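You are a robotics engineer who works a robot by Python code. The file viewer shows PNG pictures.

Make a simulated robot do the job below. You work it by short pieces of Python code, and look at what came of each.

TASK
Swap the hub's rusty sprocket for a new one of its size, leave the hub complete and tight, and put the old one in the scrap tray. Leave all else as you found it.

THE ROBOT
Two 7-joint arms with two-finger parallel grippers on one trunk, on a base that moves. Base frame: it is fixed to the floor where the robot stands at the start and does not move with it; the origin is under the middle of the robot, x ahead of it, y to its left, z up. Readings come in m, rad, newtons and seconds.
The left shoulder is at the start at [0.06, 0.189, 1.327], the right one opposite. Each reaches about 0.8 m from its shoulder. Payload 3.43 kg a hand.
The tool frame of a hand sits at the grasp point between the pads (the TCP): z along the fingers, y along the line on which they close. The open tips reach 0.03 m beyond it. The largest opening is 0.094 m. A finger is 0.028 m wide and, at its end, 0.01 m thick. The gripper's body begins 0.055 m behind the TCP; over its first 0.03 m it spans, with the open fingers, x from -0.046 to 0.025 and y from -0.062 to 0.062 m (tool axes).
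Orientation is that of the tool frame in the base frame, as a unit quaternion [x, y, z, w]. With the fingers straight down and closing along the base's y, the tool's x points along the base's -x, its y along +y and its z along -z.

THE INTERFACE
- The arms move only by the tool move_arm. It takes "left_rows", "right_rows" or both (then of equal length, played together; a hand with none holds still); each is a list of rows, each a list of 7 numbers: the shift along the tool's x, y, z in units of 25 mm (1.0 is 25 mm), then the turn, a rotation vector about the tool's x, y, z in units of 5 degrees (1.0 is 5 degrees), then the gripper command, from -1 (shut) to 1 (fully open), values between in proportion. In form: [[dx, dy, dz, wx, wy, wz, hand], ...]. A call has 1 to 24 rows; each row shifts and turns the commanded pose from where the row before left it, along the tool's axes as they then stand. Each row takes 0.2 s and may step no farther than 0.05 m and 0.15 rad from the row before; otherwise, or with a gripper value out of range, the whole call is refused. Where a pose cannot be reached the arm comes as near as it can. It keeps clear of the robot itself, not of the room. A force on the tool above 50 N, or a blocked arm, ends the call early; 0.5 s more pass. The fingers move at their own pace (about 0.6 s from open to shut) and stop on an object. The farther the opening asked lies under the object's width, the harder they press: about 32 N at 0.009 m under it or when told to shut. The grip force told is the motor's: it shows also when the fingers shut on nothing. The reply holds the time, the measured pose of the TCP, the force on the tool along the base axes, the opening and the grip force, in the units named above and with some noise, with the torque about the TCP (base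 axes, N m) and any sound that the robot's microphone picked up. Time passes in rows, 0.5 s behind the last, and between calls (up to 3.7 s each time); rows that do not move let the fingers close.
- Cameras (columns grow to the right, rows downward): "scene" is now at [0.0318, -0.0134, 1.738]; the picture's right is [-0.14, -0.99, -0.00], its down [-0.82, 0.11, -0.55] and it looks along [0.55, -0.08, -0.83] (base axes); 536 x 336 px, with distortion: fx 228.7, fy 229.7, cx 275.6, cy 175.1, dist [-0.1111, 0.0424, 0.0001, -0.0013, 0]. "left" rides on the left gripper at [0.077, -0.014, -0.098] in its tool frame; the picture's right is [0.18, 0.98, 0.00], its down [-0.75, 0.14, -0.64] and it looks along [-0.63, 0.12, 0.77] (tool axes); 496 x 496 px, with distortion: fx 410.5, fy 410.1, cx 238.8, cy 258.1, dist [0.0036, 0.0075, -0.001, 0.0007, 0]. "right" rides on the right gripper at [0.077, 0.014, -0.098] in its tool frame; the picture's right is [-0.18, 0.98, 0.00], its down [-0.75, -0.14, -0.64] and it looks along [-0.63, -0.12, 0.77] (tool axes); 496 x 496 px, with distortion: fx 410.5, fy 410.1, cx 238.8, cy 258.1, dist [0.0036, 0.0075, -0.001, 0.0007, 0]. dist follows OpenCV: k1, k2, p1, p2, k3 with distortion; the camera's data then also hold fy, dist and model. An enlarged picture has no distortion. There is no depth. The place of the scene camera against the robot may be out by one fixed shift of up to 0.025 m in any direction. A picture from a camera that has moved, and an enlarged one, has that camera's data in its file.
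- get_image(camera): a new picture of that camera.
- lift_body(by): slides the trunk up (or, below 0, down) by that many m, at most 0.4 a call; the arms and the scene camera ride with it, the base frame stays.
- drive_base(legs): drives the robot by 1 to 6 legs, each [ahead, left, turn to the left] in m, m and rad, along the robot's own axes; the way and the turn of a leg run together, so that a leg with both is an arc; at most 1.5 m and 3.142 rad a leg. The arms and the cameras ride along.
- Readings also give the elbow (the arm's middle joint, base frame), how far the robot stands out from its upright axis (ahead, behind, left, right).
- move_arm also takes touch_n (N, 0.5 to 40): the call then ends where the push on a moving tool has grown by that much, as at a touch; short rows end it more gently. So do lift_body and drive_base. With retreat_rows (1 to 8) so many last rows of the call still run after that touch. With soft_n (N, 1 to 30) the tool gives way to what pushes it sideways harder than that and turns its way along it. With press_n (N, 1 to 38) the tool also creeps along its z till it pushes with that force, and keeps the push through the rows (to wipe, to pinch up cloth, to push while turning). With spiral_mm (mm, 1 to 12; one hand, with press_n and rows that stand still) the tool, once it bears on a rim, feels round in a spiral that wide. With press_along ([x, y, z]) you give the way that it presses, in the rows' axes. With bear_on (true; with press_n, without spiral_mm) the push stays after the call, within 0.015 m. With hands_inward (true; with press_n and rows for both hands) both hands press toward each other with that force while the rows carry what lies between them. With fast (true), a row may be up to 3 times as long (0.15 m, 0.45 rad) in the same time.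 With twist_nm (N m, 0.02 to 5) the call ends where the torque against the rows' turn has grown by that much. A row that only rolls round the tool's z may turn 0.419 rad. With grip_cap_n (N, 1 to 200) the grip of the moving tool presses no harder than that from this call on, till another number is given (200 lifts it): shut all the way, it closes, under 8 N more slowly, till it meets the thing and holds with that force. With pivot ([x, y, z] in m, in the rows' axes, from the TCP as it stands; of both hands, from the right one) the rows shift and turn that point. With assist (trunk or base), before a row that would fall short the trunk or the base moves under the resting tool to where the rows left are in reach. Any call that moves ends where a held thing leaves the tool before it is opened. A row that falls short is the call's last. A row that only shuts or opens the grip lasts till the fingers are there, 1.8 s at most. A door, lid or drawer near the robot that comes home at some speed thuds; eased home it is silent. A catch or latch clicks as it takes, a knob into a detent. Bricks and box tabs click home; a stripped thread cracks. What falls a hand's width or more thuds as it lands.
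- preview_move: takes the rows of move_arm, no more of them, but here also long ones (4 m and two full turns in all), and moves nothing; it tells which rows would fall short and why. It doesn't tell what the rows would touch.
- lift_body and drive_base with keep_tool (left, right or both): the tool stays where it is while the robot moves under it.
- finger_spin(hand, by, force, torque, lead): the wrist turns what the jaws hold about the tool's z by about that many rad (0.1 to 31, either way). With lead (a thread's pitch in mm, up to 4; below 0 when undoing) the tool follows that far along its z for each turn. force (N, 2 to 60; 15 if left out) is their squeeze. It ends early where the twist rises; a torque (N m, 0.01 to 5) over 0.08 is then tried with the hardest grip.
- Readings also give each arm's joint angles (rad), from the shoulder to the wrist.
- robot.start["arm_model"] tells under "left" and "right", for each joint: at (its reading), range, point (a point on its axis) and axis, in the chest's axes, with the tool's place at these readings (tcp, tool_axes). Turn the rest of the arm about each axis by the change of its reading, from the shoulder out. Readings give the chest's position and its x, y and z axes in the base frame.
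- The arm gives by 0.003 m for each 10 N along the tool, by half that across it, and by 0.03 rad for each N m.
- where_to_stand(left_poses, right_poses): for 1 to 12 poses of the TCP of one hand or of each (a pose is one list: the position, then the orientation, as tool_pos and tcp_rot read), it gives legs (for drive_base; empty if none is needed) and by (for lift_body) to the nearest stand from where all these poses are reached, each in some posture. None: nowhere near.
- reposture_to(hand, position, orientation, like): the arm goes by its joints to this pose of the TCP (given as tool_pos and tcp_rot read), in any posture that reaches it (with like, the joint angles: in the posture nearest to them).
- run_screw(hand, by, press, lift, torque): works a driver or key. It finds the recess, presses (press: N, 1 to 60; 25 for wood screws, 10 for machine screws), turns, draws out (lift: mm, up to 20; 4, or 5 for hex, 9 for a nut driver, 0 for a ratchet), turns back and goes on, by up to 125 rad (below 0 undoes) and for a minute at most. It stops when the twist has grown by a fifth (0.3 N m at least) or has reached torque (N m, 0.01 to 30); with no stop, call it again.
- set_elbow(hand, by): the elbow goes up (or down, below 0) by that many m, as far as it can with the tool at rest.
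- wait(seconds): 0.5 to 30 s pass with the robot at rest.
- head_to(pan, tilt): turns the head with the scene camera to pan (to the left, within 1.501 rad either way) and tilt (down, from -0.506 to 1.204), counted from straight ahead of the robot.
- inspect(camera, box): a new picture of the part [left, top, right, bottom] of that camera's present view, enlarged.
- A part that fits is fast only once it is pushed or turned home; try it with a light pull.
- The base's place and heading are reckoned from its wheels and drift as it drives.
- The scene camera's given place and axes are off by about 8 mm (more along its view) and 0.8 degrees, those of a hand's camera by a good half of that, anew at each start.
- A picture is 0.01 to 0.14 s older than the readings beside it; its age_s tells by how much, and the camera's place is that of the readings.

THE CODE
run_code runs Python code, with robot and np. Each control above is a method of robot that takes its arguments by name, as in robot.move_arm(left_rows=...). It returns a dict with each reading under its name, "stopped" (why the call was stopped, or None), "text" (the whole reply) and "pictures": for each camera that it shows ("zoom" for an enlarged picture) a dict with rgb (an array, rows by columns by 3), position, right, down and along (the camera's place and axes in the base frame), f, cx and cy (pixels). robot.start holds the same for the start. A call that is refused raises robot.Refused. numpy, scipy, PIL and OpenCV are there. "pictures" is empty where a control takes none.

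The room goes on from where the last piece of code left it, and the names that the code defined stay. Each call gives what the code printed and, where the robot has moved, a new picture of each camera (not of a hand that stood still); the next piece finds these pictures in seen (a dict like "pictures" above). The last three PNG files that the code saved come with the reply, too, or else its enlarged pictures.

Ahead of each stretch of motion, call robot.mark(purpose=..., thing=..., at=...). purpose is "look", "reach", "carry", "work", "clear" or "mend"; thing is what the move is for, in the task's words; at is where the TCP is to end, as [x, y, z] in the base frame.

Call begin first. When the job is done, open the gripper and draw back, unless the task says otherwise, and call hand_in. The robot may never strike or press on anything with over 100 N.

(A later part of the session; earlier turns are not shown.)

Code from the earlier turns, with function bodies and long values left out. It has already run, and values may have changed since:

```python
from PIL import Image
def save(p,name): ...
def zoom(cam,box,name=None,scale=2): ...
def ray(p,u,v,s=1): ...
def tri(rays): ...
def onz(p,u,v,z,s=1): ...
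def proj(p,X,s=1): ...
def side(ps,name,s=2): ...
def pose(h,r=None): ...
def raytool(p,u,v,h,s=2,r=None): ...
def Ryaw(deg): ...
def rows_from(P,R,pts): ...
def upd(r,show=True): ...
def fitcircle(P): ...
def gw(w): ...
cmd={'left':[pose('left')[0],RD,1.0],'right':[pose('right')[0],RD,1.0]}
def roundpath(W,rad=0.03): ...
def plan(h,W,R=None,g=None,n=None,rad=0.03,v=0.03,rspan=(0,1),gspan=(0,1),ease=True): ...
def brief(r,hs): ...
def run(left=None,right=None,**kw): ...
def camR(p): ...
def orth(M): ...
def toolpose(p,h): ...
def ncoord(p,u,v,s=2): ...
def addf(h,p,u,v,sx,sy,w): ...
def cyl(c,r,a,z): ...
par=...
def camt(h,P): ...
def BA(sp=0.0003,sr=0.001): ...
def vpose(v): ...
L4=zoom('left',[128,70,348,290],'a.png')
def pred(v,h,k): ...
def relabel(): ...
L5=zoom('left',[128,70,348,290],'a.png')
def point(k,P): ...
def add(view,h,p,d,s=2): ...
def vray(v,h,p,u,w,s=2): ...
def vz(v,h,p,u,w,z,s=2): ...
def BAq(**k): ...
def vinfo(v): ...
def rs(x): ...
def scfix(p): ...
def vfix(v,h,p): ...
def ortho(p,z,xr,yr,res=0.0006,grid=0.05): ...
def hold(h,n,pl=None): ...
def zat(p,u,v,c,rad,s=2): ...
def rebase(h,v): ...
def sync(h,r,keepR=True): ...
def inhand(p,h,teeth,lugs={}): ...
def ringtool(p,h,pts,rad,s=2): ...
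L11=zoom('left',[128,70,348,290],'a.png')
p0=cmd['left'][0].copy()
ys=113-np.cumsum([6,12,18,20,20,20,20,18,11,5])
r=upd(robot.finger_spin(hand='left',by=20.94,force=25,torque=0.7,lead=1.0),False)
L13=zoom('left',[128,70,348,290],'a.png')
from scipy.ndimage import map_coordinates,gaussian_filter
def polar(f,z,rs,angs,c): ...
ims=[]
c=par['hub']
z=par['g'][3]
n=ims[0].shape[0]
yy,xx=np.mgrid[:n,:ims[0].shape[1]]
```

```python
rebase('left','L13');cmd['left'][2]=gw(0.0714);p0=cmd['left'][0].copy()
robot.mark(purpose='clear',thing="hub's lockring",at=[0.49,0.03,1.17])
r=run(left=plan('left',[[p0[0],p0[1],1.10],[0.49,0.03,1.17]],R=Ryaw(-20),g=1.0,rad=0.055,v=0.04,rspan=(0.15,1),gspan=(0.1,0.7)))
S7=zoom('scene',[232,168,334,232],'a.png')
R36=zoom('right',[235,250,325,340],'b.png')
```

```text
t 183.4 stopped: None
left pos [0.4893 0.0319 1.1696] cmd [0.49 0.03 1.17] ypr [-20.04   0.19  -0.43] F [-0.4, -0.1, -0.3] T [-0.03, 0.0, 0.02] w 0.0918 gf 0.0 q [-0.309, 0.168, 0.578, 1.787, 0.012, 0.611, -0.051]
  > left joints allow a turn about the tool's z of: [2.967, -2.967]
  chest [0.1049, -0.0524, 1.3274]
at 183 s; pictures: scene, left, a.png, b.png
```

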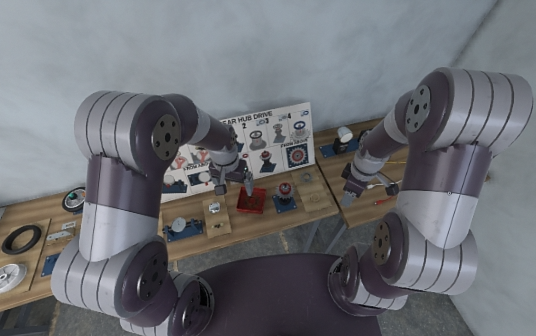

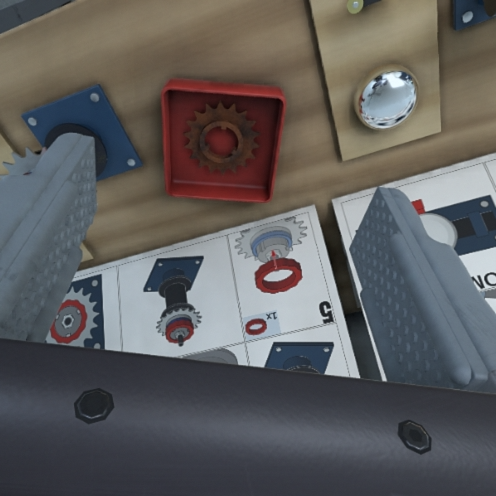

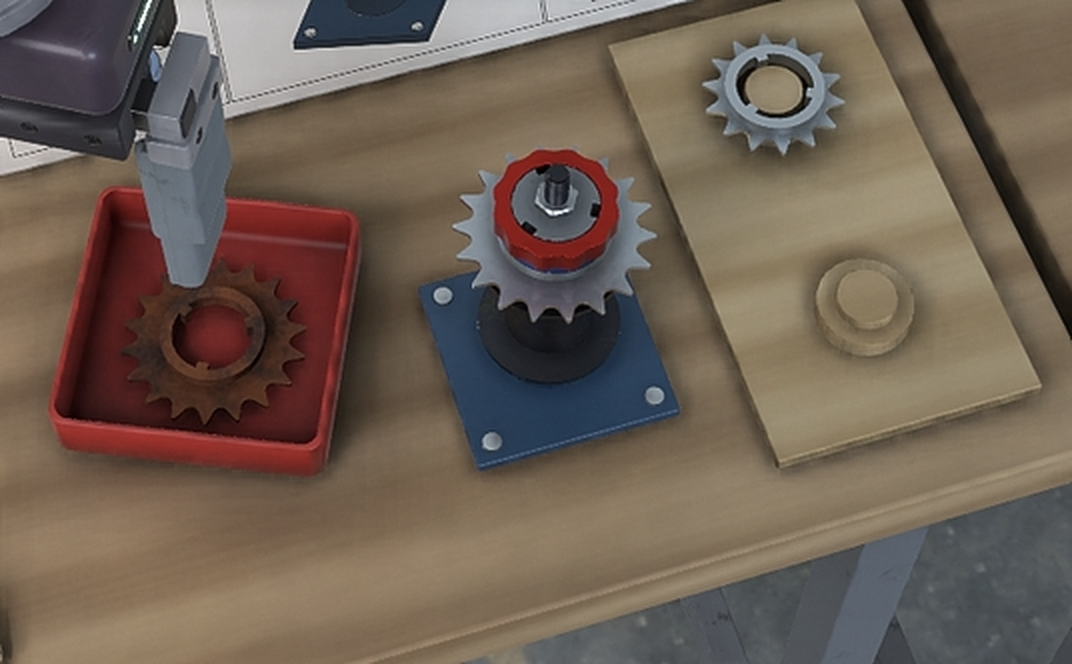

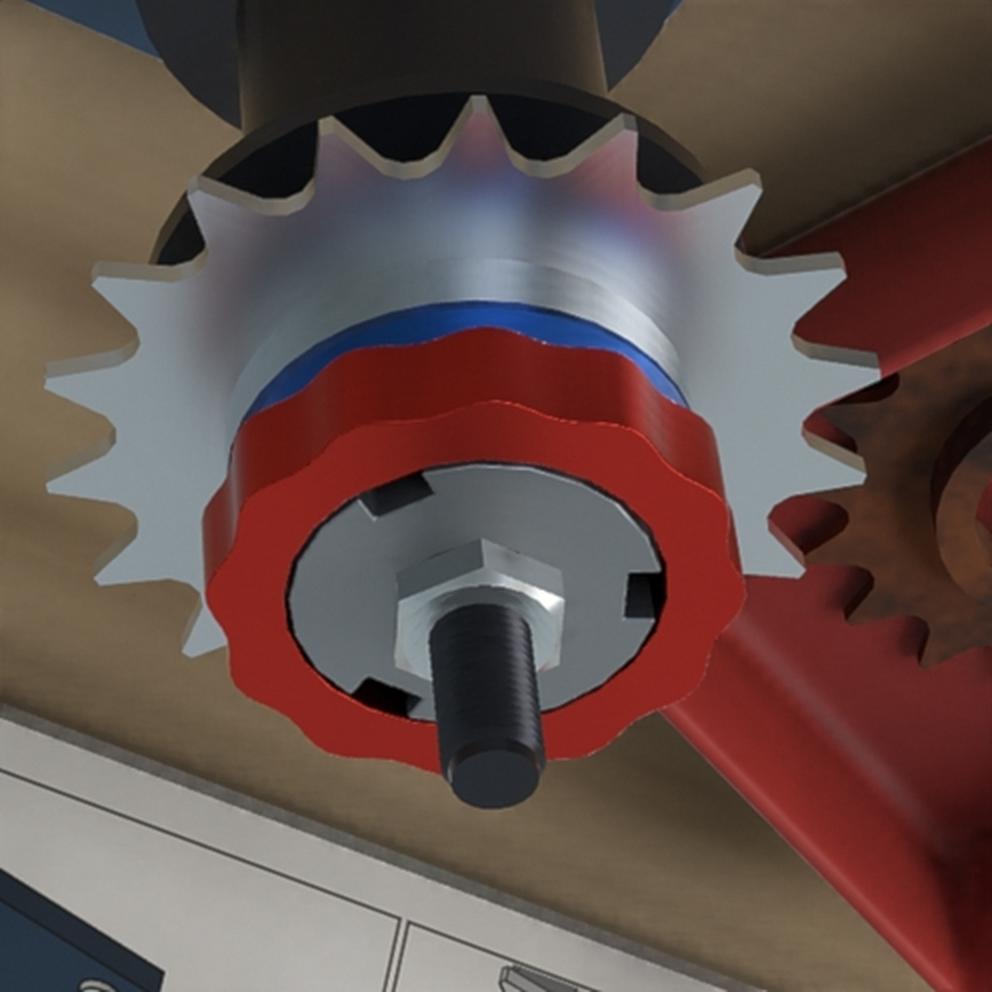

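Request:
hand_in()

```text
Handed in.
```

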